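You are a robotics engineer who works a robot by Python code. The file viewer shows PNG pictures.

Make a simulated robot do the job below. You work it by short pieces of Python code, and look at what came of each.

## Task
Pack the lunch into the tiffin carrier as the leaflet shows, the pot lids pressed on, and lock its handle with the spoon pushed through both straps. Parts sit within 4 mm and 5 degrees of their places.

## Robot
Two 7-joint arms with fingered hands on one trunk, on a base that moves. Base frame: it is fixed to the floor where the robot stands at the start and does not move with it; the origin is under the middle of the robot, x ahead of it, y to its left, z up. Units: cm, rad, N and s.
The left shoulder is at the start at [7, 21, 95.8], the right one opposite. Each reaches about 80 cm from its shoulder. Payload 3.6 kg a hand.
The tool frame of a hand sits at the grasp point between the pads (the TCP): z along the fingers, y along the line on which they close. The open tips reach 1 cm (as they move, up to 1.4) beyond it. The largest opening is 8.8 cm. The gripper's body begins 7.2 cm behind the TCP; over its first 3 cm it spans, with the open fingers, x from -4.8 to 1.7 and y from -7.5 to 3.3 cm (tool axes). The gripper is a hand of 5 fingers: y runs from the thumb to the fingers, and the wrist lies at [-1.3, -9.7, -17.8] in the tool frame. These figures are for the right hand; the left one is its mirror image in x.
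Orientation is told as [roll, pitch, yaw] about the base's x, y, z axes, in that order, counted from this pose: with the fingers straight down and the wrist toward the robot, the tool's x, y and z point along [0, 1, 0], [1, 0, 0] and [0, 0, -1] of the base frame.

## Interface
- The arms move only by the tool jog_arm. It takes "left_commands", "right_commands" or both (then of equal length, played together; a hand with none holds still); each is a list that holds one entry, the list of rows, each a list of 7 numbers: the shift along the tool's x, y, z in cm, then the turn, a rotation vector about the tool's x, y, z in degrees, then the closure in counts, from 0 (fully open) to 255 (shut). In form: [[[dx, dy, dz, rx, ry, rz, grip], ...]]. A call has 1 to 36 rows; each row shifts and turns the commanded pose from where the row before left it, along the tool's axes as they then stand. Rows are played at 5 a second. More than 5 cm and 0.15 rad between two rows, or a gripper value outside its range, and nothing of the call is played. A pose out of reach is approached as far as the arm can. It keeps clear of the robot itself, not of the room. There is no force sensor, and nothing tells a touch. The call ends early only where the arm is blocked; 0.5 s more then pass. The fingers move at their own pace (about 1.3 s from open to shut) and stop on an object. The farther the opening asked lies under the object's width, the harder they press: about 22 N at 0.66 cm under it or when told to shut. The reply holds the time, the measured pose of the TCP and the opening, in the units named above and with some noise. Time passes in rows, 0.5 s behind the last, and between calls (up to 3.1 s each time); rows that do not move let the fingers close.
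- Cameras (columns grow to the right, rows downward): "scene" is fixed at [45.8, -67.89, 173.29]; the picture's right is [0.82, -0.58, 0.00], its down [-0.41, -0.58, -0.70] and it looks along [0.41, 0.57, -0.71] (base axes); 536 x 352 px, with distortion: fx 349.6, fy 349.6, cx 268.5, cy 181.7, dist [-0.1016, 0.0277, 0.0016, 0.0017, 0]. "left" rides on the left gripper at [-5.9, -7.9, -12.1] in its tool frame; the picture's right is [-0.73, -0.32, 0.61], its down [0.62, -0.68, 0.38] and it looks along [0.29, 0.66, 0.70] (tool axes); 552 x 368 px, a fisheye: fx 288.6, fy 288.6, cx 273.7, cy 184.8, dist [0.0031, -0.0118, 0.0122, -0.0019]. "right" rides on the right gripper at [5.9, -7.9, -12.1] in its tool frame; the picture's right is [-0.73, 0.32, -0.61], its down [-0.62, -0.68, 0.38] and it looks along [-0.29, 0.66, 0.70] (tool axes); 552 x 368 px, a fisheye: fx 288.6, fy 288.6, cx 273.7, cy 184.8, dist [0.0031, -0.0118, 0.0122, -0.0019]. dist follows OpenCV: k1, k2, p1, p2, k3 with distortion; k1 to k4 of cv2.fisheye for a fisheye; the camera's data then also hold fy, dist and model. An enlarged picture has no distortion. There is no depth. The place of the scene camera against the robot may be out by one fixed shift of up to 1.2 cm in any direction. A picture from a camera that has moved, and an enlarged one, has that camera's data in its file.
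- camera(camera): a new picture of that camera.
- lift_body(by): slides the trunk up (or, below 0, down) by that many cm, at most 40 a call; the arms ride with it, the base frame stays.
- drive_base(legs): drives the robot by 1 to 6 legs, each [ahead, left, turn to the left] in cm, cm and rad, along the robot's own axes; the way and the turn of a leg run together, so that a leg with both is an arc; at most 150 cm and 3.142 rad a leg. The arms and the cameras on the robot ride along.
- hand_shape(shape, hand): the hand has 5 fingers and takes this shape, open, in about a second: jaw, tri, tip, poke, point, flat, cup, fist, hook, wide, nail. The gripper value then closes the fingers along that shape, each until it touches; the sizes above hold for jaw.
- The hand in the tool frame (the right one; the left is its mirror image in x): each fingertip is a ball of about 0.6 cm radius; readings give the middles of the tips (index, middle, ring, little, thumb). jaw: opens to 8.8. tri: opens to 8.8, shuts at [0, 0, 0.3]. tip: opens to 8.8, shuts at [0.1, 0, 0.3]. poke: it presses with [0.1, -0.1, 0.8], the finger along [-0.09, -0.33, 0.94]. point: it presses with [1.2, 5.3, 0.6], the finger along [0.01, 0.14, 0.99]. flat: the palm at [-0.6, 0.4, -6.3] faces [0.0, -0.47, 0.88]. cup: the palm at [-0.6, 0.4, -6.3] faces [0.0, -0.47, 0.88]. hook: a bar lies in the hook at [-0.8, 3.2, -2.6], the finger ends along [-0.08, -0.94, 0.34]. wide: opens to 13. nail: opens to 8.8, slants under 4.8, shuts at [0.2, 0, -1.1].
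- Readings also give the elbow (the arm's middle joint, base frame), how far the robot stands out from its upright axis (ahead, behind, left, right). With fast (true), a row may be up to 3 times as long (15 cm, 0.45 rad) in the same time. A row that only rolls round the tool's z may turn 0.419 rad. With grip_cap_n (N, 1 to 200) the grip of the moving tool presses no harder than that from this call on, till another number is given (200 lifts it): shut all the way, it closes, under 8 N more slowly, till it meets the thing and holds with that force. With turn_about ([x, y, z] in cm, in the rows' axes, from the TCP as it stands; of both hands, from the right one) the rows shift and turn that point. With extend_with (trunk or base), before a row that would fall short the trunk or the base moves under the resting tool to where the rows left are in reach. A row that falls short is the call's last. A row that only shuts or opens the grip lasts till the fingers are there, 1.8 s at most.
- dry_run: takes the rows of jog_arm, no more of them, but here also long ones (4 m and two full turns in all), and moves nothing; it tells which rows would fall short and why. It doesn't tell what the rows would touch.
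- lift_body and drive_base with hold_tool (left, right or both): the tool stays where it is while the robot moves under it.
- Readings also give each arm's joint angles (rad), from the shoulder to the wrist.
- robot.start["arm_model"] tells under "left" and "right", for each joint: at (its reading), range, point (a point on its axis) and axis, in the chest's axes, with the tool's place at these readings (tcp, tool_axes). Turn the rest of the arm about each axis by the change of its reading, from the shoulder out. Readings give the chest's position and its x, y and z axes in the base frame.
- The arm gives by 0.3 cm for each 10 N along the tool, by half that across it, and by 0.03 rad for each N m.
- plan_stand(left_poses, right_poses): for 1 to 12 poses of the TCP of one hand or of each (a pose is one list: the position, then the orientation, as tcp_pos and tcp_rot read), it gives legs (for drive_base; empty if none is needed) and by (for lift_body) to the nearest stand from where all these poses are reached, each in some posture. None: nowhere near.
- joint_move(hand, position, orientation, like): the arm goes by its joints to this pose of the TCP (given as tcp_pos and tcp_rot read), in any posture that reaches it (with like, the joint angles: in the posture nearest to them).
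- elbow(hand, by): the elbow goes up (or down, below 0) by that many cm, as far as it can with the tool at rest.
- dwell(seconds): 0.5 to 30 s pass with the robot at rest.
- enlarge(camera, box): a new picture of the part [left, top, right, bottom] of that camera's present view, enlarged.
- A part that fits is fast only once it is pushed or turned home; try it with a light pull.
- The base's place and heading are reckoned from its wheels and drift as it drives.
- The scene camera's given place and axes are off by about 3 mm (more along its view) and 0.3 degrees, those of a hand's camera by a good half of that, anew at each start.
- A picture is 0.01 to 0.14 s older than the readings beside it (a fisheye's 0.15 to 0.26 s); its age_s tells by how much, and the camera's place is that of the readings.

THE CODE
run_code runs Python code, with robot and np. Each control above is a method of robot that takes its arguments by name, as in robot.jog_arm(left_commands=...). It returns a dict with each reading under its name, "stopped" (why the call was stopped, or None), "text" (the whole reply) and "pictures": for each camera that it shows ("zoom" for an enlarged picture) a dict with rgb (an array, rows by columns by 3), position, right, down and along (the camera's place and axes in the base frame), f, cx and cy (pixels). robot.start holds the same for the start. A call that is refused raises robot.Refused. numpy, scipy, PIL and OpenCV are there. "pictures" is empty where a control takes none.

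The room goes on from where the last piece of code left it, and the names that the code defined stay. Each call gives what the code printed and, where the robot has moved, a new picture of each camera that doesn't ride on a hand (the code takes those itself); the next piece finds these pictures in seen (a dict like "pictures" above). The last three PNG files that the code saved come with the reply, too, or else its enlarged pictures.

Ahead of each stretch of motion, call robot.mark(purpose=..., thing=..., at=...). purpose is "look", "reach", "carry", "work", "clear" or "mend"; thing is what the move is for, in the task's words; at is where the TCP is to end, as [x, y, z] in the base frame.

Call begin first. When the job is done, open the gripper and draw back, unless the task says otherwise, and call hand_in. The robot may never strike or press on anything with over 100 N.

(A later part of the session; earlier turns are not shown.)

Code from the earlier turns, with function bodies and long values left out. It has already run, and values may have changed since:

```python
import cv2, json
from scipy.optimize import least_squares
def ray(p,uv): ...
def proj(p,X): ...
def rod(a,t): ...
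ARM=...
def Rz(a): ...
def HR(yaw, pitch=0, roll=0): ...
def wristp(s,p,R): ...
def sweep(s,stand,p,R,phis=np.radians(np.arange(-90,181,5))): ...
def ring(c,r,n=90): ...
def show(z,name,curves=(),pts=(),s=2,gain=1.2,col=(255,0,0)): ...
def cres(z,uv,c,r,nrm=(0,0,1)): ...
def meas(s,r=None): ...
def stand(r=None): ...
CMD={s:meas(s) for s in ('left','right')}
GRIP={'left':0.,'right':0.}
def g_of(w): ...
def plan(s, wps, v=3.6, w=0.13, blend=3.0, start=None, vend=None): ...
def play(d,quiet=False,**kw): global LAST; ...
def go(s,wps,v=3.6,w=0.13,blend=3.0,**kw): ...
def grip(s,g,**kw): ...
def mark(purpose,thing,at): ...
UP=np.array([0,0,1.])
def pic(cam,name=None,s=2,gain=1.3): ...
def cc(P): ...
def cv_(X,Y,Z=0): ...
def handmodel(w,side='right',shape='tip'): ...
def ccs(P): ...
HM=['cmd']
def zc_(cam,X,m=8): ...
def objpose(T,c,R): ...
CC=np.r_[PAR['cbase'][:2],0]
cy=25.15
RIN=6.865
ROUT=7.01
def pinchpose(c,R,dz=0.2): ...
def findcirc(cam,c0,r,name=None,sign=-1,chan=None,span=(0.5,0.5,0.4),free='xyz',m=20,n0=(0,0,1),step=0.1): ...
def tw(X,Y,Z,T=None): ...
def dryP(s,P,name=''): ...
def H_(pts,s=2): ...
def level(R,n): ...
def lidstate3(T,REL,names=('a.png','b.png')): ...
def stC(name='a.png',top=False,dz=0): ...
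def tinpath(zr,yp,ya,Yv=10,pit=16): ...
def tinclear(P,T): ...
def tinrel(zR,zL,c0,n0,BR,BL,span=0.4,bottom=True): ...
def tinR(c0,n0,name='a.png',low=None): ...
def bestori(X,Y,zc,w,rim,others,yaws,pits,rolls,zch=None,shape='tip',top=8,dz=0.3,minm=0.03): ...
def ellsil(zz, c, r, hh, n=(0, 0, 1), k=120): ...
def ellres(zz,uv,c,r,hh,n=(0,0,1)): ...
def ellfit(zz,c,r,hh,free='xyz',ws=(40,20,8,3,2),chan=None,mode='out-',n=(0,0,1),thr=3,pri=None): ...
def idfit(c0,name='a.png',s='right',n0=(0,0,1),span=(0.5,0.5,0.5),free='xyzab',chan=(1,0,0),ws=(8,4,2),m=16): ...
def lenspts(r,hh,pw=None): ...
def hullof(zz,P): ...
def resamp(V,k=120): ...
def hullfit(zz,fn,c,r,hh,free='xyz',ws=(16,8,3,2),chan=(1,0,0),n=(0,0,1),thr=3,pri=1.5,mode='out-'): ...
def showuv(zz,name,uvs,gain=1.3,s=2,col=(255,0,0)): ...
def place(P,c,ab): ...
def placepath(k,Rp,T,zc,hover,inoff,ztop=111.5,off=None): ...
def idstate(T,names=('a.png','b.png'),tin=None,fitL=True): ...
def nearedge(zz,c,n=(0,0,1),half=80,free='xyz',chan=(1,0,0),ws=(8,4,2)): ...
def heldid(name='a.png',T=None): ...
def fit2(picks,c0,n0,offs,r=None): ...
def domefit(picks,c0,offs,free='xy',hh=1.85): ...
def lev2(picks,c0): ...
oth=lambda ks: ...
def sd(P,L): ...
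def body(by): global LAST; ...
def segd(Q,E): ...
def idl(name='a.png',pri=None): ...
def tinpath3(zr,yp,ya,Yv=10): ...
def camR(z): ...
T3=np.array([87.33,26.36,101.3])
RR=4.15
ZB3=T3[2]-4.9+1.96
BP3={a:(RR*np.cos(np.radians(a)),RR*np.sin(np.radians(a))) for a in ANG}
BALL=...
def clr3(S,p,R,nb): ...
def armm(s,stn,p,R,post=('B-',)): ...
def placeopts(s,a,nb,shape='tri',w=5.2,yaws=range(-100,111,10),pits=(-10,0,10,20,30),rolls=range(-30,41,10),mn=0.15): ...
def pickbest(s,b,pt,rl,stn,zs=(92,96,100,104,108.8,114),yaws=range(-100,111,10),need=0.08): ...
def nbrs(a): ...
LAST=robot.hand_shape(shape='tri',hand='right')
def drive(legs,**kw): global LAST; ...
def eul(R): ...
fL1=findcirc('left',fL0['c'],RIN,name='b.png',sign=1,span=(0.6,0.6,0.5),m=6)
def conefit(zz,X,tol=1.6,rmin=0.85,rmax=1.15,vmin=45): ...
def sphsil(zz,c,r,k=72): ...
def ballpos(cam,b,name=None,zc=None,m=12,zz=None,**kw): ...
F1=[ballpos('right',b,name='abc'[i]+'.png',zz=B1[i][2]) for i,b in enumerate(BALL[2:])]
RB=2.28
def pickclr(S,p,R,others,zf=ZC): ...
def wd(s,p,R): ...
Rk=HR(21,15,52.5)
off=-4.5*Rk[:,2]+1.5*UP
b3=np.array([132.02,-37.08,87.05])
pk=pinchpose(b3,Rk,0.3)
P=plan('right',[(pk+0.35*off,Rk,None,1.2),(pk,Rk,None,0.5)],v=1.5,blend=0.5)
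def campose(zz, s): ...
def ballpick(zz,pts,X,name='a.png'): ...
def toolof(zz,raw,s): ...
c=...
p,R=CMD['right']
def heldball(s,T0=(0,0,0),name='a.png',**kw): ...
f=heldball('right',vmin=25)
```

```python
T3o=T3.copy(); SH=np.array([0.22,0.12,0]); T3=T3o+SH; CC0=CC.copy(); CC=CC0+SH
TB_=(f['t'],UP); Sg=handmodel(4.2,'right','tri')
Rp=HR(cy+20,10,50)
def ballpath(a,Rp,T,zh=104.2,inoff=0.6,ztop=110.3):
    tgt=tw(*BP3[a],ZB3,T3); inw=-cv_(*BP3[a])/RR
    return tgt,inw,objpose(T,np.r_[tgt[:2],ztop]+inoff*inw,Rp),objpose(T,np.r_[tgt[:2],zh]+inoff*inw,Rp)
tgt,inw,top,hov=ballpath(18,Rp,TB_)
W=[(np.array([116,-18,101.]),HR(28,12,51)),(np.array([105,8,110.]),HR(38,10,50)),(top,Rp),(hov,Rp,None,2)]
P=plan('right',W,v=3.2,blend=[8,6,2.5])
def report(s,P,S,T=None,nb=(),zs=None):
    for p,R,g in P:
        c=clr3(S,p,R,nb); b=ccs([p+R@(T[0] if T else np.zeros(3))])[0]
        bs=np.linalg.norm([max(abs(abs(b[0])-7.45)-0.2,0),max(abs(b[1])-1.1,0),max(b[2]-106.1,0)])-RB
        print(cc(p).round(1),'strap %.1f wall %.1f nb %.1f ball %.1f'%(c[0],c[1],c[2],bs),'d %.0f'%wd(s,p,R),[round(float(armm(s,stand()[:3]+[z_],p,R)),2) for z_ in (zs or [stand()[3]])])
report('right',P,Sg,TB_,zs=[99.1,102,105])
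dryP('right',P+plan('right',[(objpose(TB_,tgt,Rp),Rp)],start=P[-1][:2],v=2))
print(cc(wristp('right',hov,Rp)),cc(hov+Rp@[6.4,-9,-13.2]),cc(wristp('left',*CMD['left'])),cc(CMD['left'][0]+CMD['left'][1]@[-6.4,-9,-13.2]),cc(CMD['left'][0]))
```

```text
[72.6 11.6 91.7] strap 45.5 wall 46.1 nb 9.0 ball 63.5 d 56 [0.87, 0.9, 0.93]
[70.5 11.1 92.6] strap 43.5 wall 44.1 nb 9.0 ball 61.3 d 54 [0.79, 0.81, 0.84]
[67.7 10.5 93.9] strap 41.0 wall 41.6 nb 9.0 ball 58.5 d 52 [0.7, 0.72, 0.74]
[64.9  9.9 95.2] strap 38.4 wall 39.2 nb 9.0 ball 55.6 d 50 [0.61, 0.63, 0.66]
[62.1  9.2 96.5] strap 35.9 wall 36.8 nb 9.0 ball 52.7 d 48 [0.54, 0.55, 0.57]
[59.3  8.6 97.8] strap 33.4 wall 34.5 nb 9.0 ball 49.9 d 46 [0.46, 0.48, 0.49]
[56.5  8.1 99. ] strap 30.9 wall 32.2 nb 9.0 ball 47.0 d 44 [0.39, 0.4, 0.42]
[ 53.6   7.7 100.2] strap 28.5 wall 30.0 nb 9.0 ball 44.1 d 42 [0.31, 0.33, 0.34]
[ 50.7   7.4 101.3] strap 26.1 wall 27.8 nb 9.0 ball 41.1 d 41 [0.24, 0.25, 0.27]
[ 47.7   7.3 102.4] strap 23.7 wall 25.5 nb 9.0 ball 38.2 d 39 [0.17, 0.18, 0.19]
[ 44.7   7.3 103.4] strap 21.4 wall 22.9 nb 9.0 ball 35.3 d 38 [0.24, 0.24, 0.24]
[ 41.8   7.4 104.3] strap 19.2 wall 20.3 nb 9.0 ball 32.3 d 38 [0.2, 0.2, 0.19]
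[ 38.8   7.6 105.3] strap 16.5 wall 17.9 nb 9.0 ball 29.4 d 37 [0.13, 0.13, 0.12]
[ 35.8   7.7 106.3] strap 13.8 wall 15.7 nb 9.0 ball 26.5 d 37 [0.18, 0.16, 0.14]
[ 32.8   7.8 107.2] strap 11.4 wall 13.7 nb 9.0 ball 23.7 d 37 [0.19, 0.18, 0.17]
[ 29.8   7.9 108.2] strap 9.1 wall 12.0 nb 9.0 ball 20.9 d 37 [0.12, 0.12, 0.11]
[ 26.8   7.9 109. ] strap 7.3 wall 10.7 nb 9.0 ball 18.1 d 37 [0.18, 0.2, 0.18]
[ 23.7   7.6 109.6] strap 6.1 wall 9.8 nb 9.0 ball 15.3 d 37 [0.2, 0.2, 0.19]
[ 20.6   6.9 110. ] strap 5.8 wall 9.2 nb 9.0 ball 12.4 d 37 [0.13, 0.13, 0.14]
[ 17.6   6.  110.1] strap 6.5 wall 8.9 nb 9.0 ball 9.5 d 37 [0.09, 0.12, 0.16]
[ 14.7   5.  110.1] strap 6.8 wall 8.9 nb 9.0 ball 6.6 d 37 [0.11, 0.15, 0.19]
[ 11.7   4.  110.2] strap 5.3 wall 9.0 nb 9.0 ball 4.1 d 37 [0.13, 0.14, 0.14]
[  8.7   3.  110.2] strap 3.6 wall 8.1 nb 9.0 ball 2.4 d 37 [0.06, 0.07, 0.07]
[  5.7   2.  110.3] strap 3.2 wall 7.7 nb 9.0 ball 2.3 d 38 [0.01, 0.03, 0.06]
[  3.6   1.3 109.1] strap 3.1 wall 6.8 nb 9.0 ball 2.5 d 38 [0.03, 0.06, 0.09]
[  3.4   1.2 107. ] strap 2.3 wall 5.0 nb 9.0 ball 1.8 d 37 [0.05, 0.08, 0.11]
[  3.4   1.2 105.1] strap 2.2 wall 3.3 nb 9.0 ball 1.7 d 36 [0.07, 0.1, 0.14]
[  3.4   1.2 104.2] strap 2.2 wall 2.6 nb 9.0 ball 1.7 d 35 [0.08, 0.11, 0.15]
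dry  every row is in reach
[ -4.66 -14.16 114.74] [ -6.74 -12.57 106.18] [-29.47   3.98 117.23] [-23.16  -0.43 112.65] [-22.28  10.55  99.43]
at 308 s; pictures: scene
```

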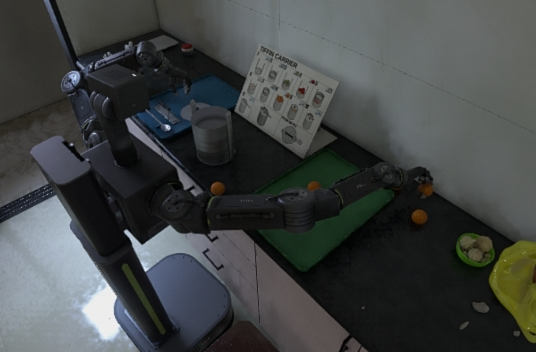

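```python
def elbowp(s,q,stn=None):
    stn=stand() if stn is None else stn; A=ARM[s]; e=A['pt'][3].copy()
    for j in (2,1,0): e=rod(A['ax'][j],q[j]-A['at'][j])@(e-A['pt'][j])+A['pt'][j]
    return np.array([stn[0],stn[1],stn[3]])+Rz(stn[2])@e
print(elbowp('right',np.array(LAST['right_joint angles'])),LAST['right_elbow'])
def foreclr(s,p,R,stn=None,top=106.1):
    stn=stand() if stn is None else stn; out=[]
    for ph,po,m,q in sweep(s,stn,p,R,np.radians(np.arange(-45,181,15))):
        e=elbowp(s,q,stn); L=ccs(np.linspace(e,wristp(s,p,R),30))
        d=min(np.hypot(np.maximum(np.hypot(L[:,0],L[:,1])-7,0),np.maximum(L[:,2]-101.3,0)).min(),np.linalg.norm(np.c_[np.maximum(np.abs(np.abs(L[:,0])-7.45)-0.2,0),np.maximum(np.abs(L[:,1])-1.1,0),np.maximum(L[:,2]-top,0)],axis=1).min())
        out.append('%d%s m%.2f f%.1f z%.0f'%(ph,po,m,d,e[2]))
    return out
Rt=HR(cy+24,3,42)
for p,R in [(top,Rt),(hov,Rp),(objpose(TB_,tgt,Rp),Rp)]: print(foreclr('right',p,R))
W=[(np.array([116,-18,101.]),HR(30,10,48)),(np.array([105,8,110.]),HR(42,3,42)),(top,Rt),(hov,Rp,None,2)]
P=plan('right',W,v=3.2,blend=[8,6,2.5]); report('right',P[12:],Sg,TB_)
```

```text
[ 83.75 -24.8  103.  ] [83.56, -24.6, 103.05]
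['150B+ m0.12 f21.8 z127', '150B- m0.12 f21.8 z127']
['165B+ m0.08 f15.6 z129', '165B- m0.08 f15.6 z129']
['165B+ m0.15 f10.7 z128', '165B- m0.15 f10.7 z128']
[ 38.8   7.6 105.3] strap 17.7 wall 19.5 nb 9.0 ball 29.4 d 39 [0.21]
[ 35.8   7.7 106.3] strap 15.4 wall 17.6 nb 9.0 ball 26.5 d 39 [0.15]
[ 32.8   7.8 107.2] strap 13.3 wall 16.0 nb 9.0 ball 23.7 d 39 [0.24]
[ 29.8   7.9 108.2] strap 11.5 wall 14.8 nb 9.0 ball 20.9 d 39 [0.24]
[ 26.8   7.9 109. ] strap 10.1 wall 13.8 nb 9.0 ball 18.1 d 40 [0.19]
[ 23.7   7.6 109.6] strap 9.2 wall 13.1 nb 9.0 ball 15.3 d 40 [0.17]
[ 20.6   6.9 110. ] strap 8.8 wall 12.6 nb 9.0 ball 12.4 d 40 [0.19]
[ 17.6   6.  110.1] strap 9.1 wall 12.2 nb 9.0 ball 9.5 d 39 [0.21]
[ 14.7   5.  110.1] strap 7.9 wall 11.2 nb 9.0 ball 6.6 d 39 [0.14]
[ 11.7   4.  110.2] strap 5.9 wall 9.3 nb 9.0 ball 4.1 d 39 [0.1]
[  8.7   3.  110.2] strap 4.0 wall 8.1 nb 9.0 ball 2.4 d 39 [0.13]
[  5.7   2.  110.3] strap 3.5 wall 7.9 nb 9.0 ball 2.3 d 39 [0.16]
[  3.6   1.3 109.1] strap 3.2 wall 7.0 nb 9.0 ball 2.5 d 39 [0.1]
[  3.4   1.2 107. ] strap 2.2 wall 5.1 nb 9.0 ball 1.8 d 37 [0.05]
[  3.4   1.2 105.1] strap 2.2 wall 3.4 nb 9.0 ball 1.7 d 36 [0.06]
[  3.4   1.2 104.2] strap 2.2 wall 2.6 nb 9.0 ball 1.7 d 35 [0.08]
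at 308 s; pictures: none, as the robot has not moved
```

```python
if dryP('right',P+plan('right',[(objpose(TB_,tgt,Rp),Rp)],start=P[-1][:2],v=2)):
    play({'right':P})
    f=heldball('right',TB_[0],vmin=25)
    ft=findcirc('right',T3,RIN,name='b.png',sign=1,span=(0.6,0.6,0.5),m=6)
    print('ball-tin',cc(f['c'])-cc(ft['c']))
    z,zL=zc_('left',np.r_[ring(T3,7.5),ring(T3+6*UP,7.5)],6); show(zL,'c.png',[ring(T3,RIN)[::3]],gain=1.3)
```

```text
dry  every row is in reach
t 314.6 stopped None chest [49.74, 14.7, 98.97]
  right [89.85, 23.57, 103.99] [-50.0, -10.0, 45.3] w 3.76 q [2.83, 0.06, -1.98, 2.1, 1.52, -1.29, 1.11] elb [70.63, -2.06, 127.73]
  lag [-0.11 -0.17 -0.22] [0.   0.05 0.12]
right by size [ 90.81  23.91 104.01] on z [ 89.42  24.18 104.2 ] r 2.09 n 259 e 0.79
in tool [-0.06  0.68  0.57]
right c [87.6, 26.403, 101.635] r 6.865 n [0.0, 0.0] 91 0.21
ball-tin [3.61 1.84 2.38]
at 315 s; pictures: scene, a.png, b.png, c.png
```

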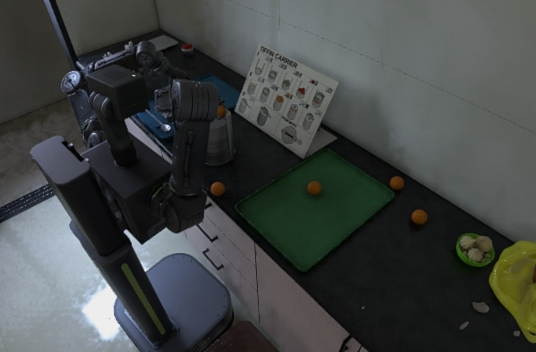

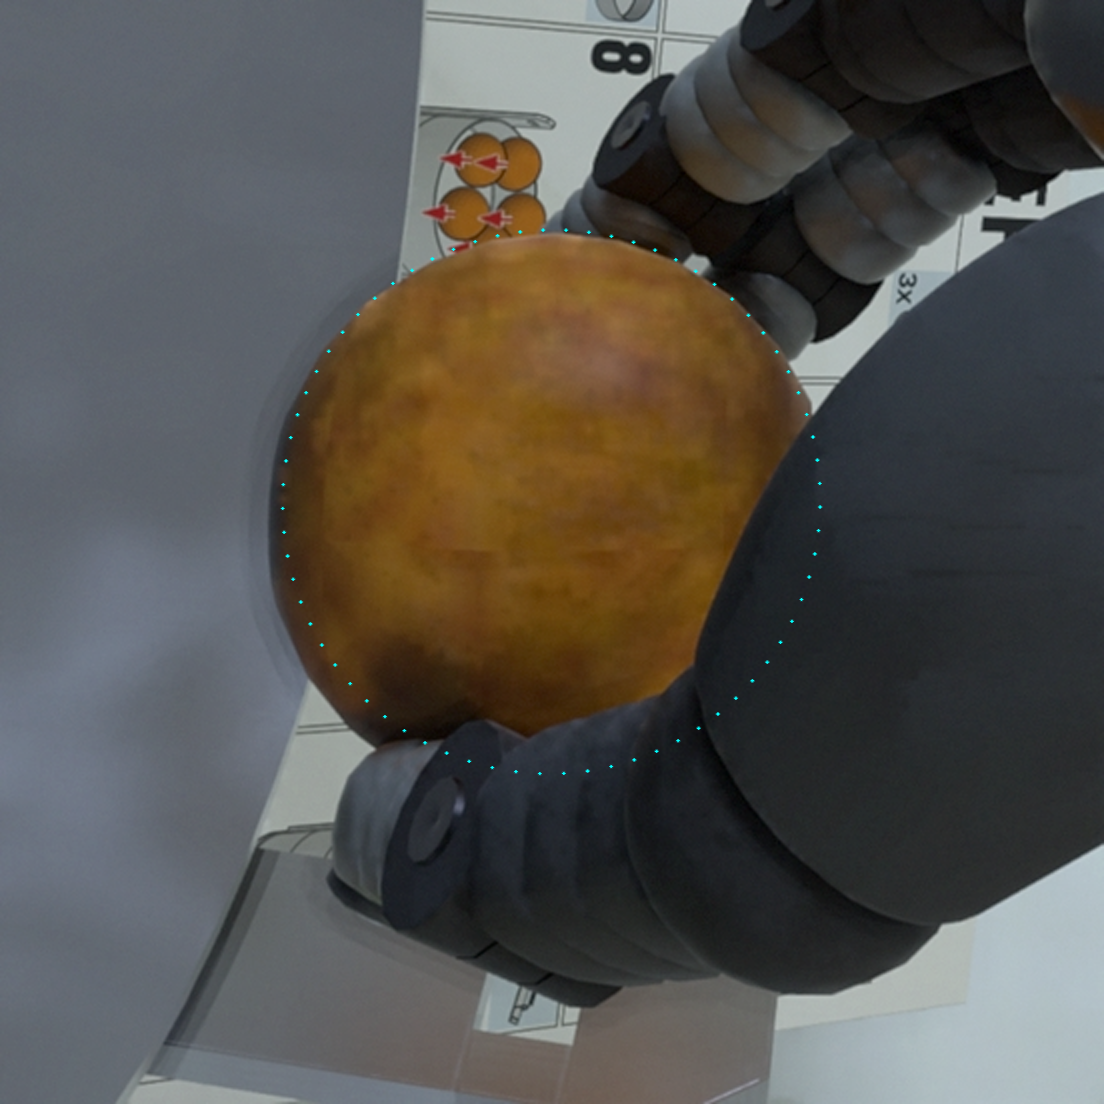

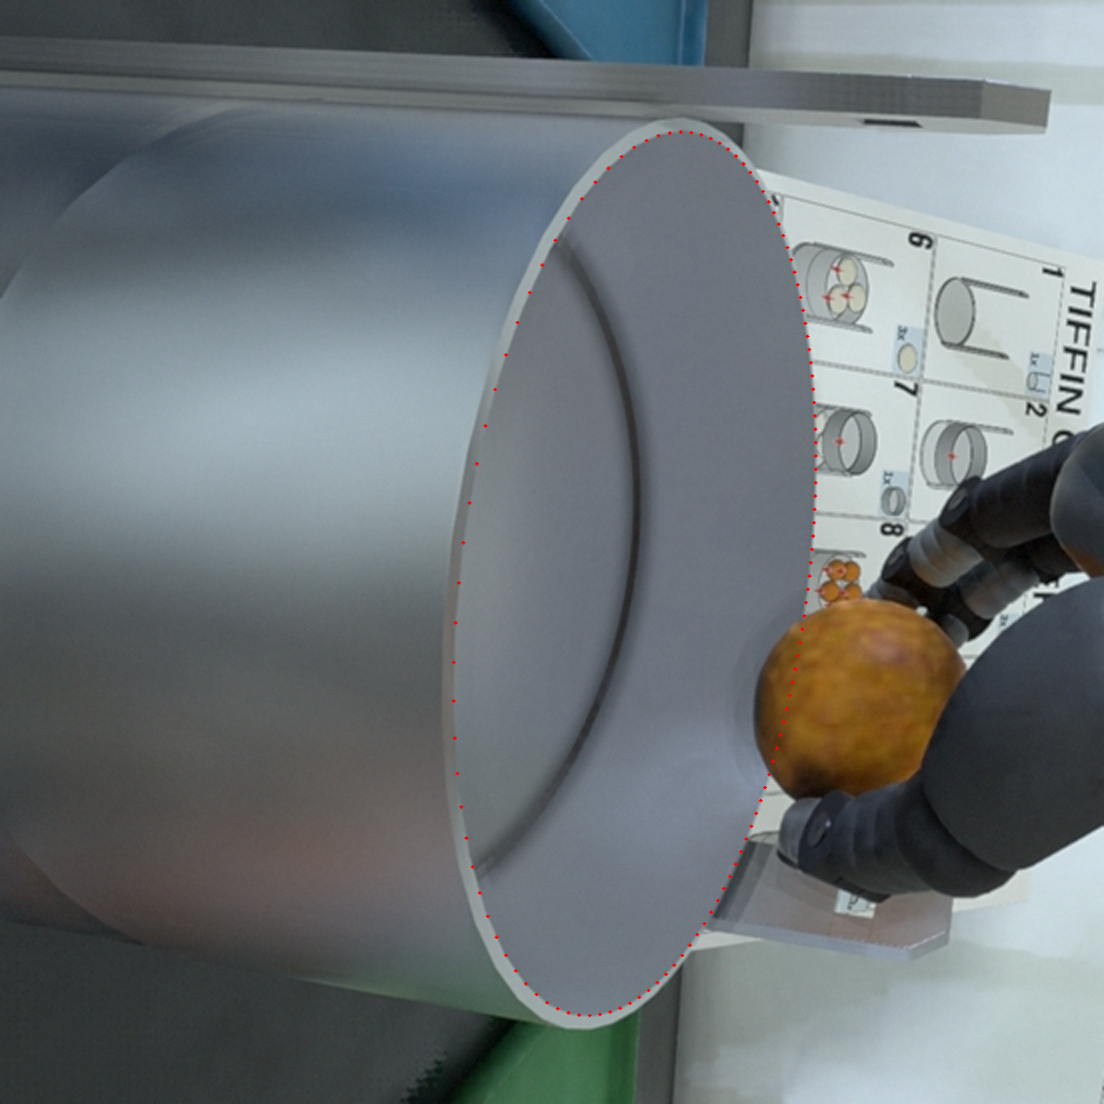

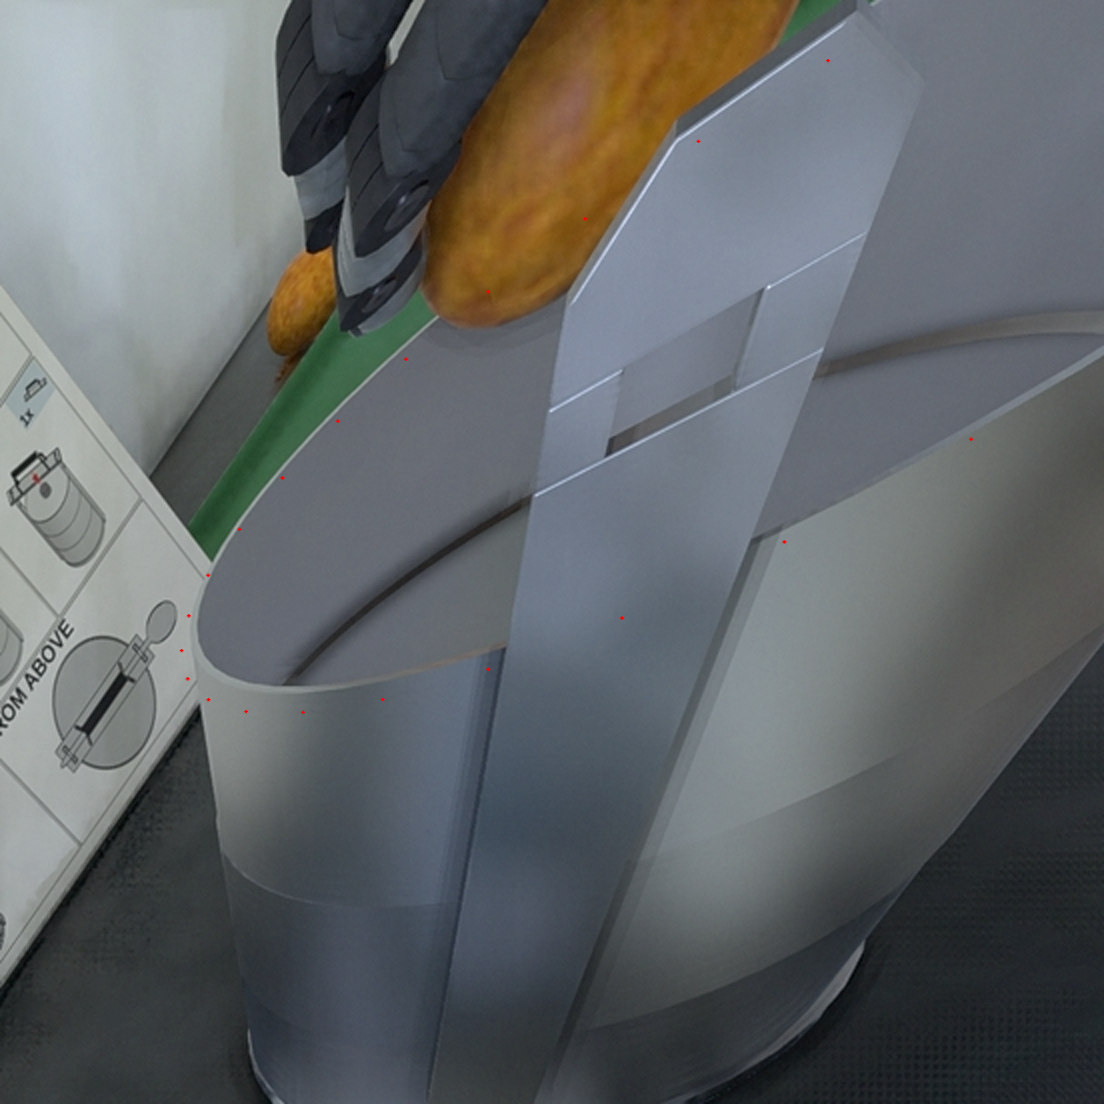

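```python
from scipy.ndimage import map_coordinates
def conefit(zz,X,tol=1.0,rmin=0.93,rmax=1.08,vmin=None,wid=0.22,thr=2.0):
    im=cv2.GaussianBlur(zz['rgb'].astype(np.float32),(0,0),0.9)
    v=X-zz['position']; a0=np.arcsin(RB/np.linalg.norm(v)); v=v/np.linalg.norm(v); e1=np.cross(v,[0.1,0.2,1]); e1/=np.linalg.norm(e1); e2=np.cross(v,e1)
    N=int(2*wid*a0*zz['f']*2)+1; aa=a0*np.linspace(1-wid,1+wid,N); D=[]; K=[]
    for k,t in enumerate(np.linspace(0,2*np.pi,180,endpoint=False)):
        d=np.outer(np.cos(aa),v)+np.outer(np.sin(aa),np.cos(t)*e1+np.sin(t)*e2); uv=proj(zz,zz['position']+20*d)
        if uv.min()<1 or uv[:,0].max()>im.shape[1]-2 or uv[:,1].max()>im.shape[0]-2: continue
        c=np.stack([map_coordinates(im[...,i],[uv[:,1],uv[:,0]],order=1) for i in range(3)],1); O=(c[:,0]-c[:,2])/(c.sum(1)+20)
        g=np.linalg.norm(np.gradient(c,axis=0),axis=1)*2
        for i in range(14,N-8):
            if g[i]>thr and g[i]>=g[i-3:i+4].max() and O[max(0,i-24):i-3].max()>0.05 and O[i+7]<0.06 and O[max(0,i-24):i-3].max()-O[i+7]>0.07: D.append(d[i]); K.append(k)
    D=np.array(D); K=np.array(K); rng=np.random.default_rng(0); best=(0,)
    for it in range(2500):
        q=D[rng.choice(len(D),3,replace=False)]; n=np.cross(q[1]-q[0],q[2]-q[0]); nn=np.linalg.norm(n)
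        if nn<1e-9: continue
        n/=nn; n*=np.sign(n@v); a=np.arccos(n@q[0])
        if not rmin<a/a0<rmax: continue
        ok=np.abs((np.arccos(np.clip(D@n,-1,1))-a)*zz['f'])<tol*1.5
        if ok.sum()>best[0]: best=(ok.sum(),n,a,ok)
    _,n,a,ok=best
    for it in range(3):
        o=least_squares(lambda q:(np.arccos(np.clip(D[ok]@ray(zz,q[:2]),-1,1))-q[2])*zz['f'],[*proj(zz,zz['position']+20*n),a],loss='soft_l1'); n=ray(zz,o.x[:2]); a=o.x[2]
        ok=np.abs((np.arccos(np.clip(D@n,-1,1))-a)*zz['f'])<tol*2
    return n,a,proj(zz,zz['position']+20*D[ok]),float(o.fun.std())
def ballpos(cam,b,name=None,zc=None,m=12,zz=None,**kw):
    if zz is None: z,zz=zc_(cam,np.vstack([ring(b,2.8),b+2.8*UP,b-2.8*UP]),m)
    n,a,uv,e=conefit(zz,b,**kw); c=zz['position']+n*RB/np.sin(a); zc=b[2] if zc is None else zc; c2=zz['position']+n*(zc-zz['position'][2])/n[2]
    print(cam,'by size',np.round(c,2),'on z',np.round(c2,2),'n',len(uv),'e %.2f'%e)
    if name: showuv(zz,name,[uv[::2]],gain=1.5,col=(0,255,255))
    return dict(c=c,c2=c2,z=zz,n=n,a=a,uv=uv)
p,R=CMD['right']
f2=ballpos('right',p+R@TB_[0],'a.png',zz=f['z']); print(R.T@(f2['c']-p),cc(f2['c'])-cc(ft['c']))
for F_,b in zip(F1,BALL[2:]): ballpos('right',b,zz=F_['z'])
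print(LAST['right_fingertips'])
```

```text
right by size [ 89.93  23.92 104.15] on z [ 89.55  24.   104.2 ] n 86 e 0.53
[ 0.16  0.1  -0.07] [3.23 1.05 2.51]
right by size [128.22 -25.87  87.11] on z [128.24 -25.88  87.1 ] n 142 e 0.52
right by size [131.91 -36.9   87.06] on z [131.93 -36.92  87.05] n 80 e 0.49
right by size [122.28 -39.81  87.16] on z [122.37 -39.91  87.1 ] n 146 e 0.37
[[0.65, 2.39, 0.3], [-0.77, 2.42, 0.2], [-2.06, -0.45, -5.22], [-3.13, -0.59, -5.72], [0.04, -2.7, 0.36]]
at 315 s; pictures: a.png
```

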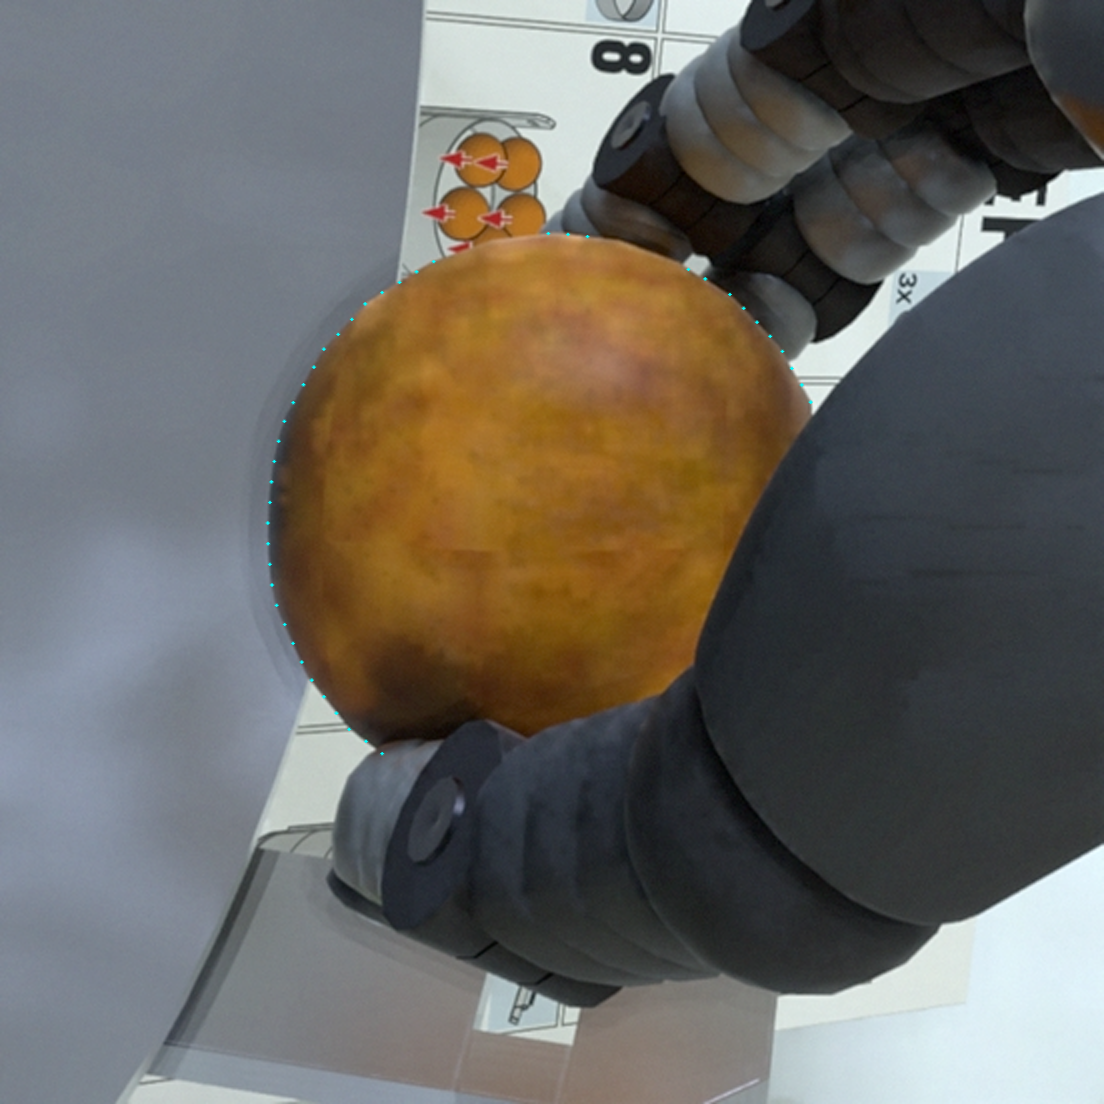

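```python
TB_=(R.T@(f2['c']-p),UP); Tm=ft['c'].copy(); HB=2.05; DF=4.9
def btarget(a,T,dz=0,bias=(0,0)): return tw(BP3[a][0]+bias[0],BP3[a][1]+bias[1],T[2]-DF+HB+dz,T)
tg=btarget(18,Tm)
P=plan('right',[(objpose(TB_,tg+2.3*UP+0.35*inw,Rp),Rp),(objpose(TB_,tg+0.45*UP,Rp),Rp,None,0.7)],v=1.5,blend=0.8)
if dryP('right',P):
    play({'right':P})
    p,R=CMD['right']; f=ballpos('right',p+R@TB_[0],'a.png',m=25) if False else None
    z,zR=zc_('right',np.r_[ring(Tm,7.5),ring(Tm-5*UP,7.5)],6); show(zR,'a.png',[ring(Tm,ROUT)[::2],ring(Tm-5.2*UP,ROUT)[::2]],gain=1.3)
    z,zL=zc_('left',np.r_[ring(tg,3.5),ring(tg+4*UP,3.5)],6); show(zL,'b.png',[ring(fL1['c'],RIN)[::2],sphsil(zL,tg+0.45*UP-Tm+fL1['c'],RB)[::2]],gain=1.3)
```

```text
dry  every row is in reach
t 316.4 stopped None chest [49.74, 14.71, 98.98]
  right [90.39, 23.11, 99.16] [-50.0, -10.0, 45.3] w 3.76 q [2.78, 0.0, -2.03, 2.19, 1.42, -1.27, 1.28] elb [71.83, 0.28, 127.47]
  lag [-0.08 -0.08 -0.14] [0.05 0.01 0.12]
at 316 s; pictures: scene, a.png, b.png
```

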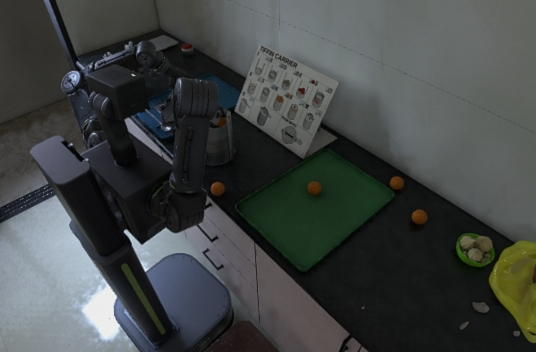

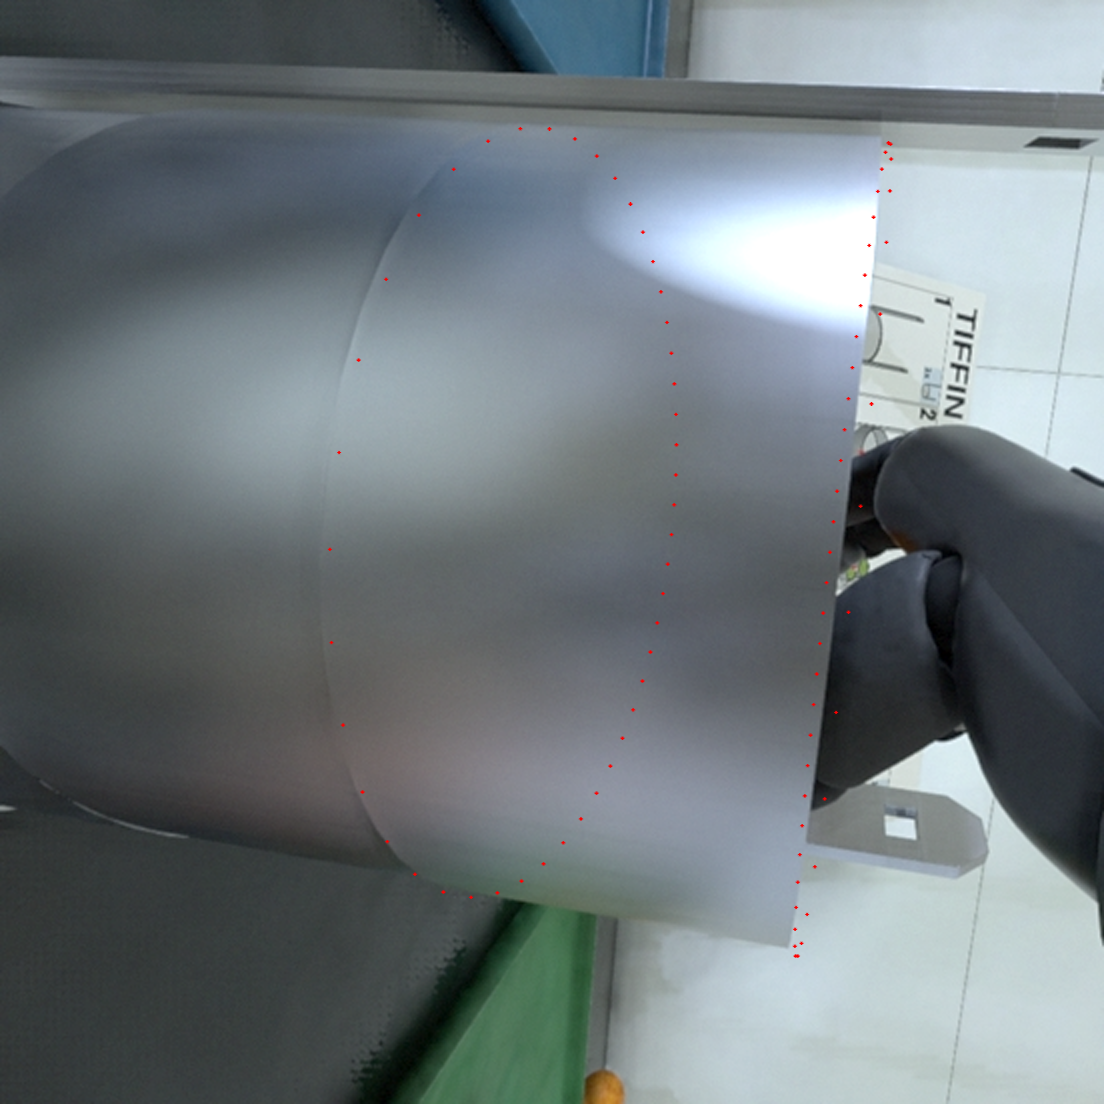

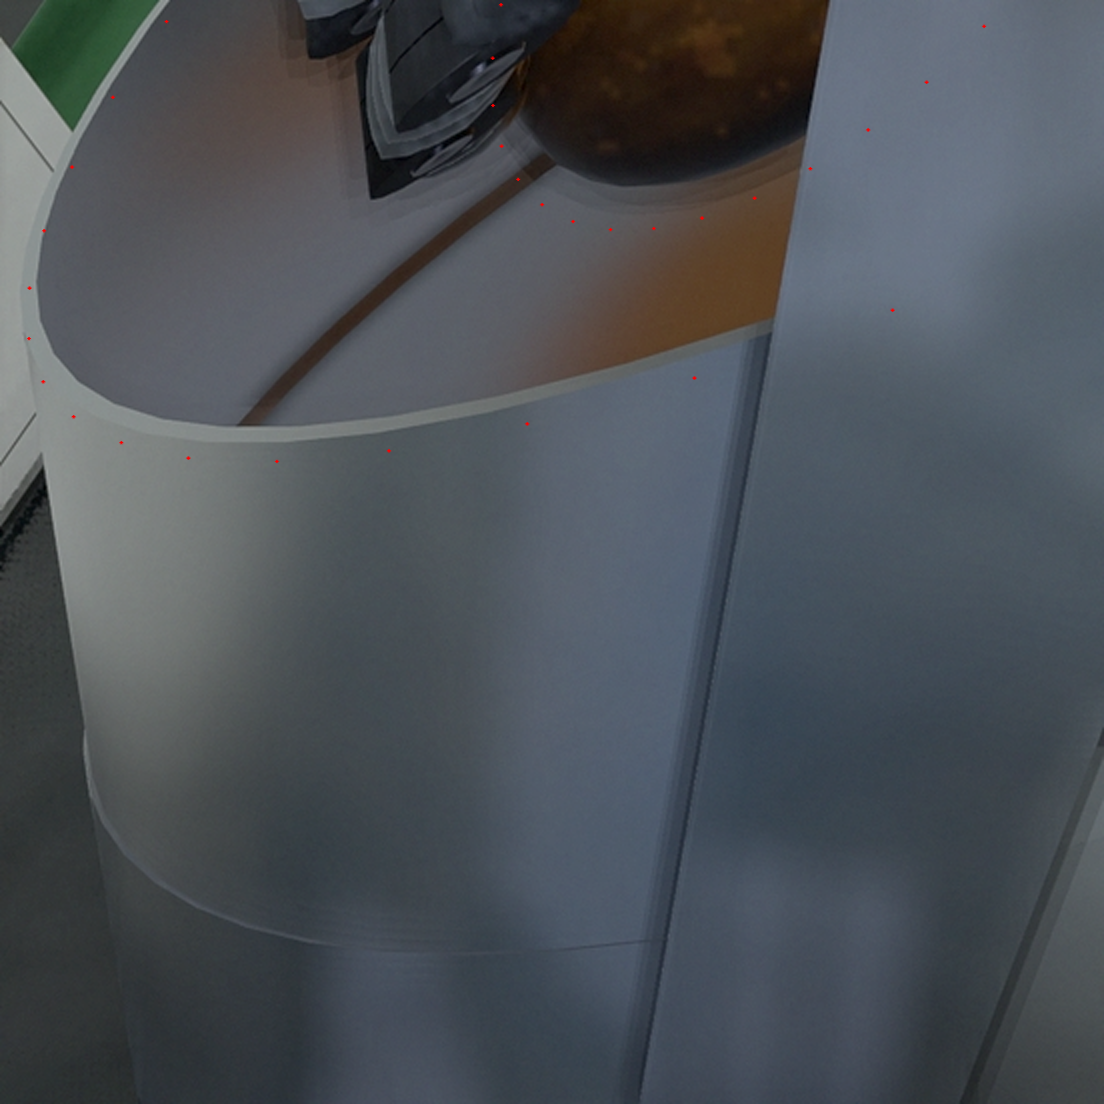

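```python
seam=H_([(470,143),(420,199),(385,258),(350,352),(330,460),(324,560),(328,660),(345,750),(375,830),(400,862)])
ends=H_([(882,137),(790,947)]); side=H_([(700,131),(600,913),(700,931)])
def F(x):
    c=Tm+x[:3]; e1=cres(zR,seam,c-x[3]*UP,ROUT)
    v=(c-zR['position'])[:2]; L=np.linalg.norm(v); al=np.arcsin(ROUT/L); a=np.arctan2(v[1],v[0]); out=[]
    for sg,uv in zip((1,-1),ends):
        t=np.r_[zR['position'][:2]+L*np.cos(al)*np.array([np.cos(a+sg*al),np.sin(a+sg*al)]),c[2]]; out+=list(proj(zR,t)-uv)
    return np.r_[e1*0.5,out,(x[3]-5.2)/0.1]
o=least_squares(F,[0,0,0,5.2]); Tm2=Tm+o.x[:3]; print(o.x,o.fun.round(1)); p,R=CMD['right']; print('ball-tin',cc(p+R@TB_[0])-cc(Tm2),'want',BP3[18],-DF+HB)
```

```text
[ 0.05  0.09 -0.1   5.22] [ 0.  -0.3 -0.   0.2 -0.1 -0.3 -0.1  0.1  0.7  0.7  0.   0.  -0.2  0.3  0.2]
ball-tin [ 4.01  1.2  -2.3 ] want (np.float64(3.9468845426248875), np.float64(1.2824205266560318)) -2.8500000000000005
at 316 s; pictures: none, as the robot has not moved
```

```python
p,R=CMD['right']; g=GRIP['right']; d=cv_(-0.05,0.2)
play({'right':[(p+d*s_-k*UP,R,g) for s_,k in ((0.7,0.2),(1,0.45),(1,0.58))]},quiet=True)
p,R=CMD['right']; mark('clear','farthest ball',p+6*UP)
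play({'right':[(p,R,g_of(5.2))]})
Ru=HR(cy+22,5,44)
P=plan('right',[(p+1.8*UP,R,None,1.0),(np.r_[p[:2],105.5]+0.5*inw,Ru)],v=2.2,blend=0.8)
report('right',P,handmodel(5.3,'right','tri'))
if dryP('right',P):
    play({'right':P})
    ft=findcirc('right',Tm,RIN,name='b.png',sign=1,span=(0.5,0.5,0.5),m=6)
    z,zL=zc_('left',np.r_[ring(tg,3.5),ring(tg+4*UP,3.5)],6); show(zL,'c.png',gain=1.5)
```

```text
t 318.4 stopped None chest [49.73, 14.71, 98.98]
  right [90.59, 23.2, 98.59] [-50.0, -10.0, 45.3] w 5.34 q [2.77, -0.01, -2.04, 2.19, 1.4, -1.27, 1.3] elb [72.01, 0.45, 126.98]
  lag [-0.04 -0.12 -0.13] [0.   0.05 0.12]
[ 4.   1.6 99.6] strap 1.4 wall 0.3 nb 9.0 ball 1.0 d 33 [0.13]
[  4.    1.6 100.8] strap 1.4 wall 0.4 nb 9.0 ball 1.0 d 34 [0.11]
[  3.8   1.6 102.8] strap 1.6 wall 1.2 nb 9.0 ball 1.2 d 35 [0.08]
[  3.7   1.5 104.6] strap 1.7 wall 2.7 nb 9.0 ball 1.3 d 36 [0.1]
[  3.6   1.5 105.5] strap 1.8 wall 3.5 nb 9.0 ball 1.4 d 37 [0.11]
dry  every row is in reach
t 319.9 stopped None chest [49.78, 14.62, 99.22]
  right [90.26, 23.49, 105.42] [-44.1, -5.0, 47.0] w 5.48 q [2.79, 0.16, -1.95, 2.04, 1.62, -1.24, 0.93] elb [72.56, -4.28, 127.5]
  lag [-0.03 -0.19 -0.08] [-0.09 -0.08 -0.12]
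right c [87.593, 26.512, 101.664] r 6.865 n [0.0, 0.0] 76 0.51
at 320 s; pictures: scene, b.png, c.png
```

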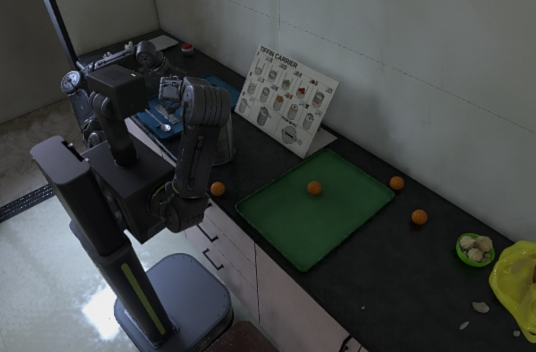

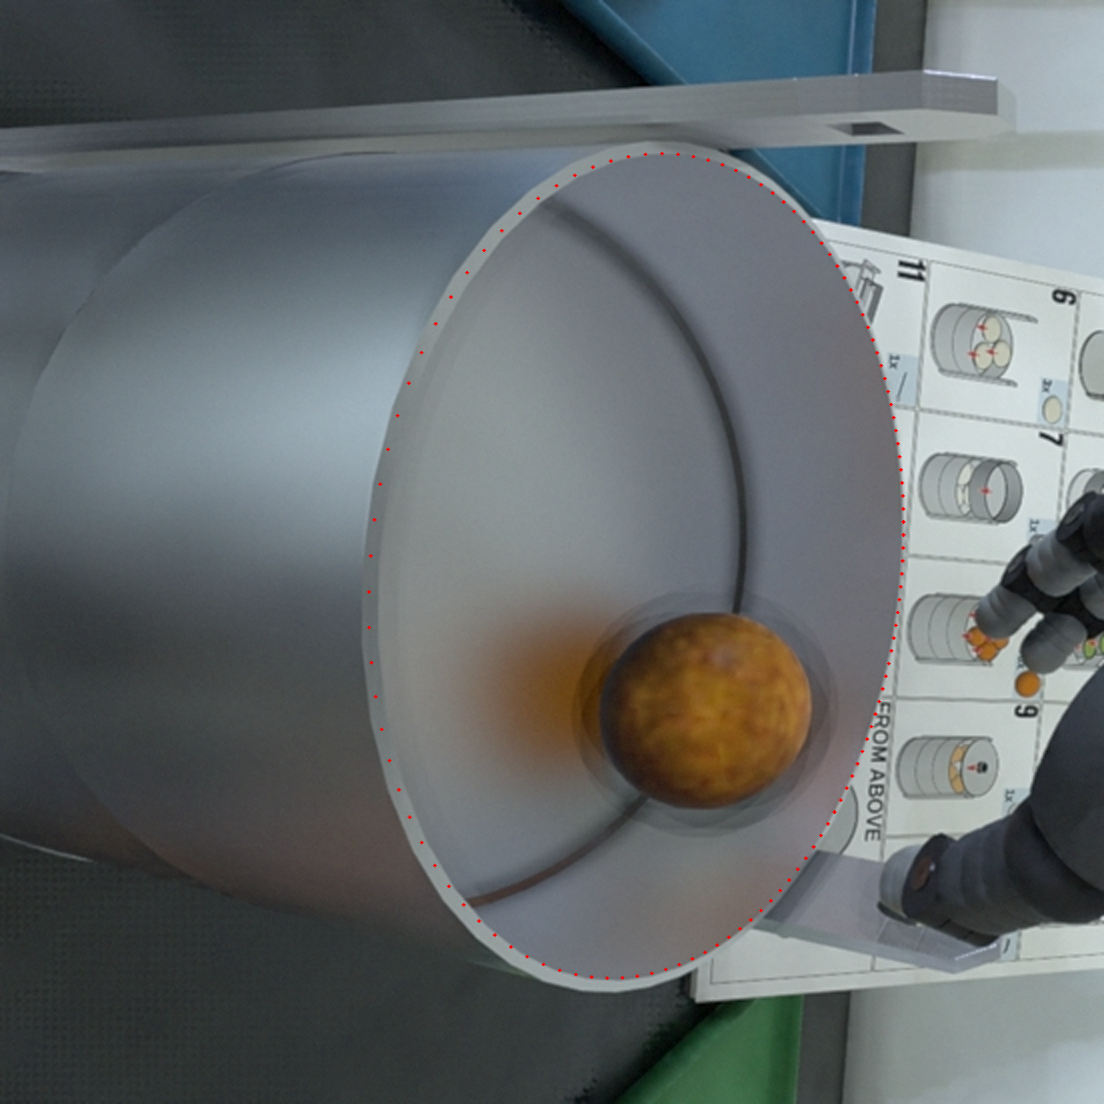

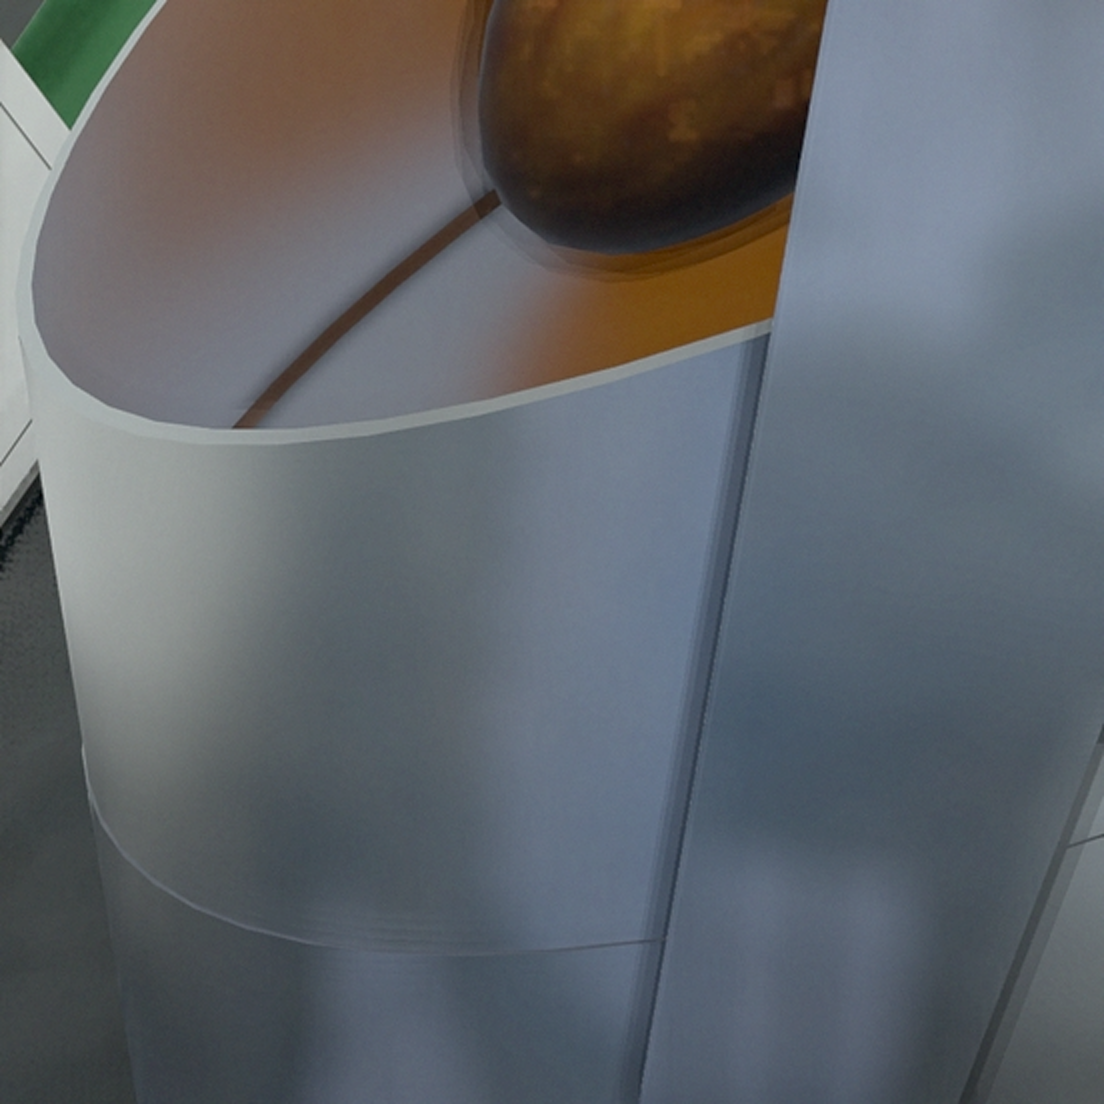

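```python
from scipy.optimize import minimize
def rimfit(zz,c0,span=0.3,rs=(RIN,ROUT),name=None,cap=10,verbose=True):
    c=np.array(c0,float); im=zz['rgb'].astype(np.float32).mean(2); Hh,Ww=im.shape
    for sg,sp in ((1.6,span),(0.8,0)):
        g=cv2.GaussianBlur(im,(0,0),sg); gx=cv2.Sobel(g,cv2.CV_32F,1,0,ksize=3)/8*sg; gy=cv2.Sobel(g,cv2.CV_32F,0,1,ksize=3)/8*sg
        def sc(x):
            s=0
            for r_ in rs:
                u=proj(zz,ring(c+x,r_,180)); t=np.roll(u,-1,0)-np.roll(u,1,0); t/=np.linalg.norm(t,axis=1)[:,None]+1e-9
                v=np.abs(map_coordinates(gx,u.T[::-1],order=1)*t[:,1]-map_coordinates(gy,u.T[::-1],order=1)*t[:,0]); s+=np.tanh(v/cap*2).mean()
            return -s
        x0=np.zeros(3)
        if sp>0:
            G=np.array(np.meshgrid(*[np.arange(-sp,sp+0.01,0.1)]*3)).reshape(3,-1).T; x0=G[np.argmin([sc(x) for x in G])]
        o=minimize(sc,x0,method='Nelder-Mead',options=dict(initial_simplex=x0+np.vstack([np.zeros(3),0.05*np.eye(3)]),xatol=0.003,fatol=1e-4)); c=c+o.x
    if verbose: print('rim',c.round(2),'score %.2f'%-o.fun)
    if name: show(zz,name,[ring(c,r_)[::2] for r_ in rs],gain=1.4)
    return c
def tinballs(cam,T0,pri,name='a.png',zz=None,span=0.3,held=None):
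    if zz is None: z,zz=zc_(cam,np.r_[ring(T0,7.3),ring(T0-4*UP,6)],6)
    T=rimfit(zz,T0,span); cur=[ring(T,RIN)[::2],ring(T,ROUT)[::2]]; out={}
    for a,xy in pri.items():
        b=tw(*xy,T[2]-DF+HB,T)
        try:
            z,zb=zc_(cam,np.vstack([ring(b,2.8),b+2.8*UP,b-2.8*UP]),10)
            n,al,uv,e=conefit(zb,b); c=zb['position']+n*RB/np.sin(al); c2=zb['position']+n*(b[2]-zb['position'][2])/n[2]
            out[a]=(cc(c2)-cc(T))[:2]; print(a,'size',(cc(c)-cc(T)).round(2),'on z',out[a].round(2),'err',(out[a]-BP3[a]).round(2),'n',len(uv),'e %.2f'%e); cur.append(sphsil(zz,c2,RB)[::2])
        except Exception as ex: print(a,'failed',ex)
    show(zz,name,cur,gain=1.5,col=(0,255,255)); return T,out
Tm,NOW=tinballs('right',Tm,{18:BP3[18]})
```

```text
rim [ 87.64  26.5  101.68] score 1.45
18 size [ 4.05  1.35 -2.83] on z [4.07 1.38] err [0.12 0.1 ] n 116 e 0.69
at 320 s; pictures: a.png
```

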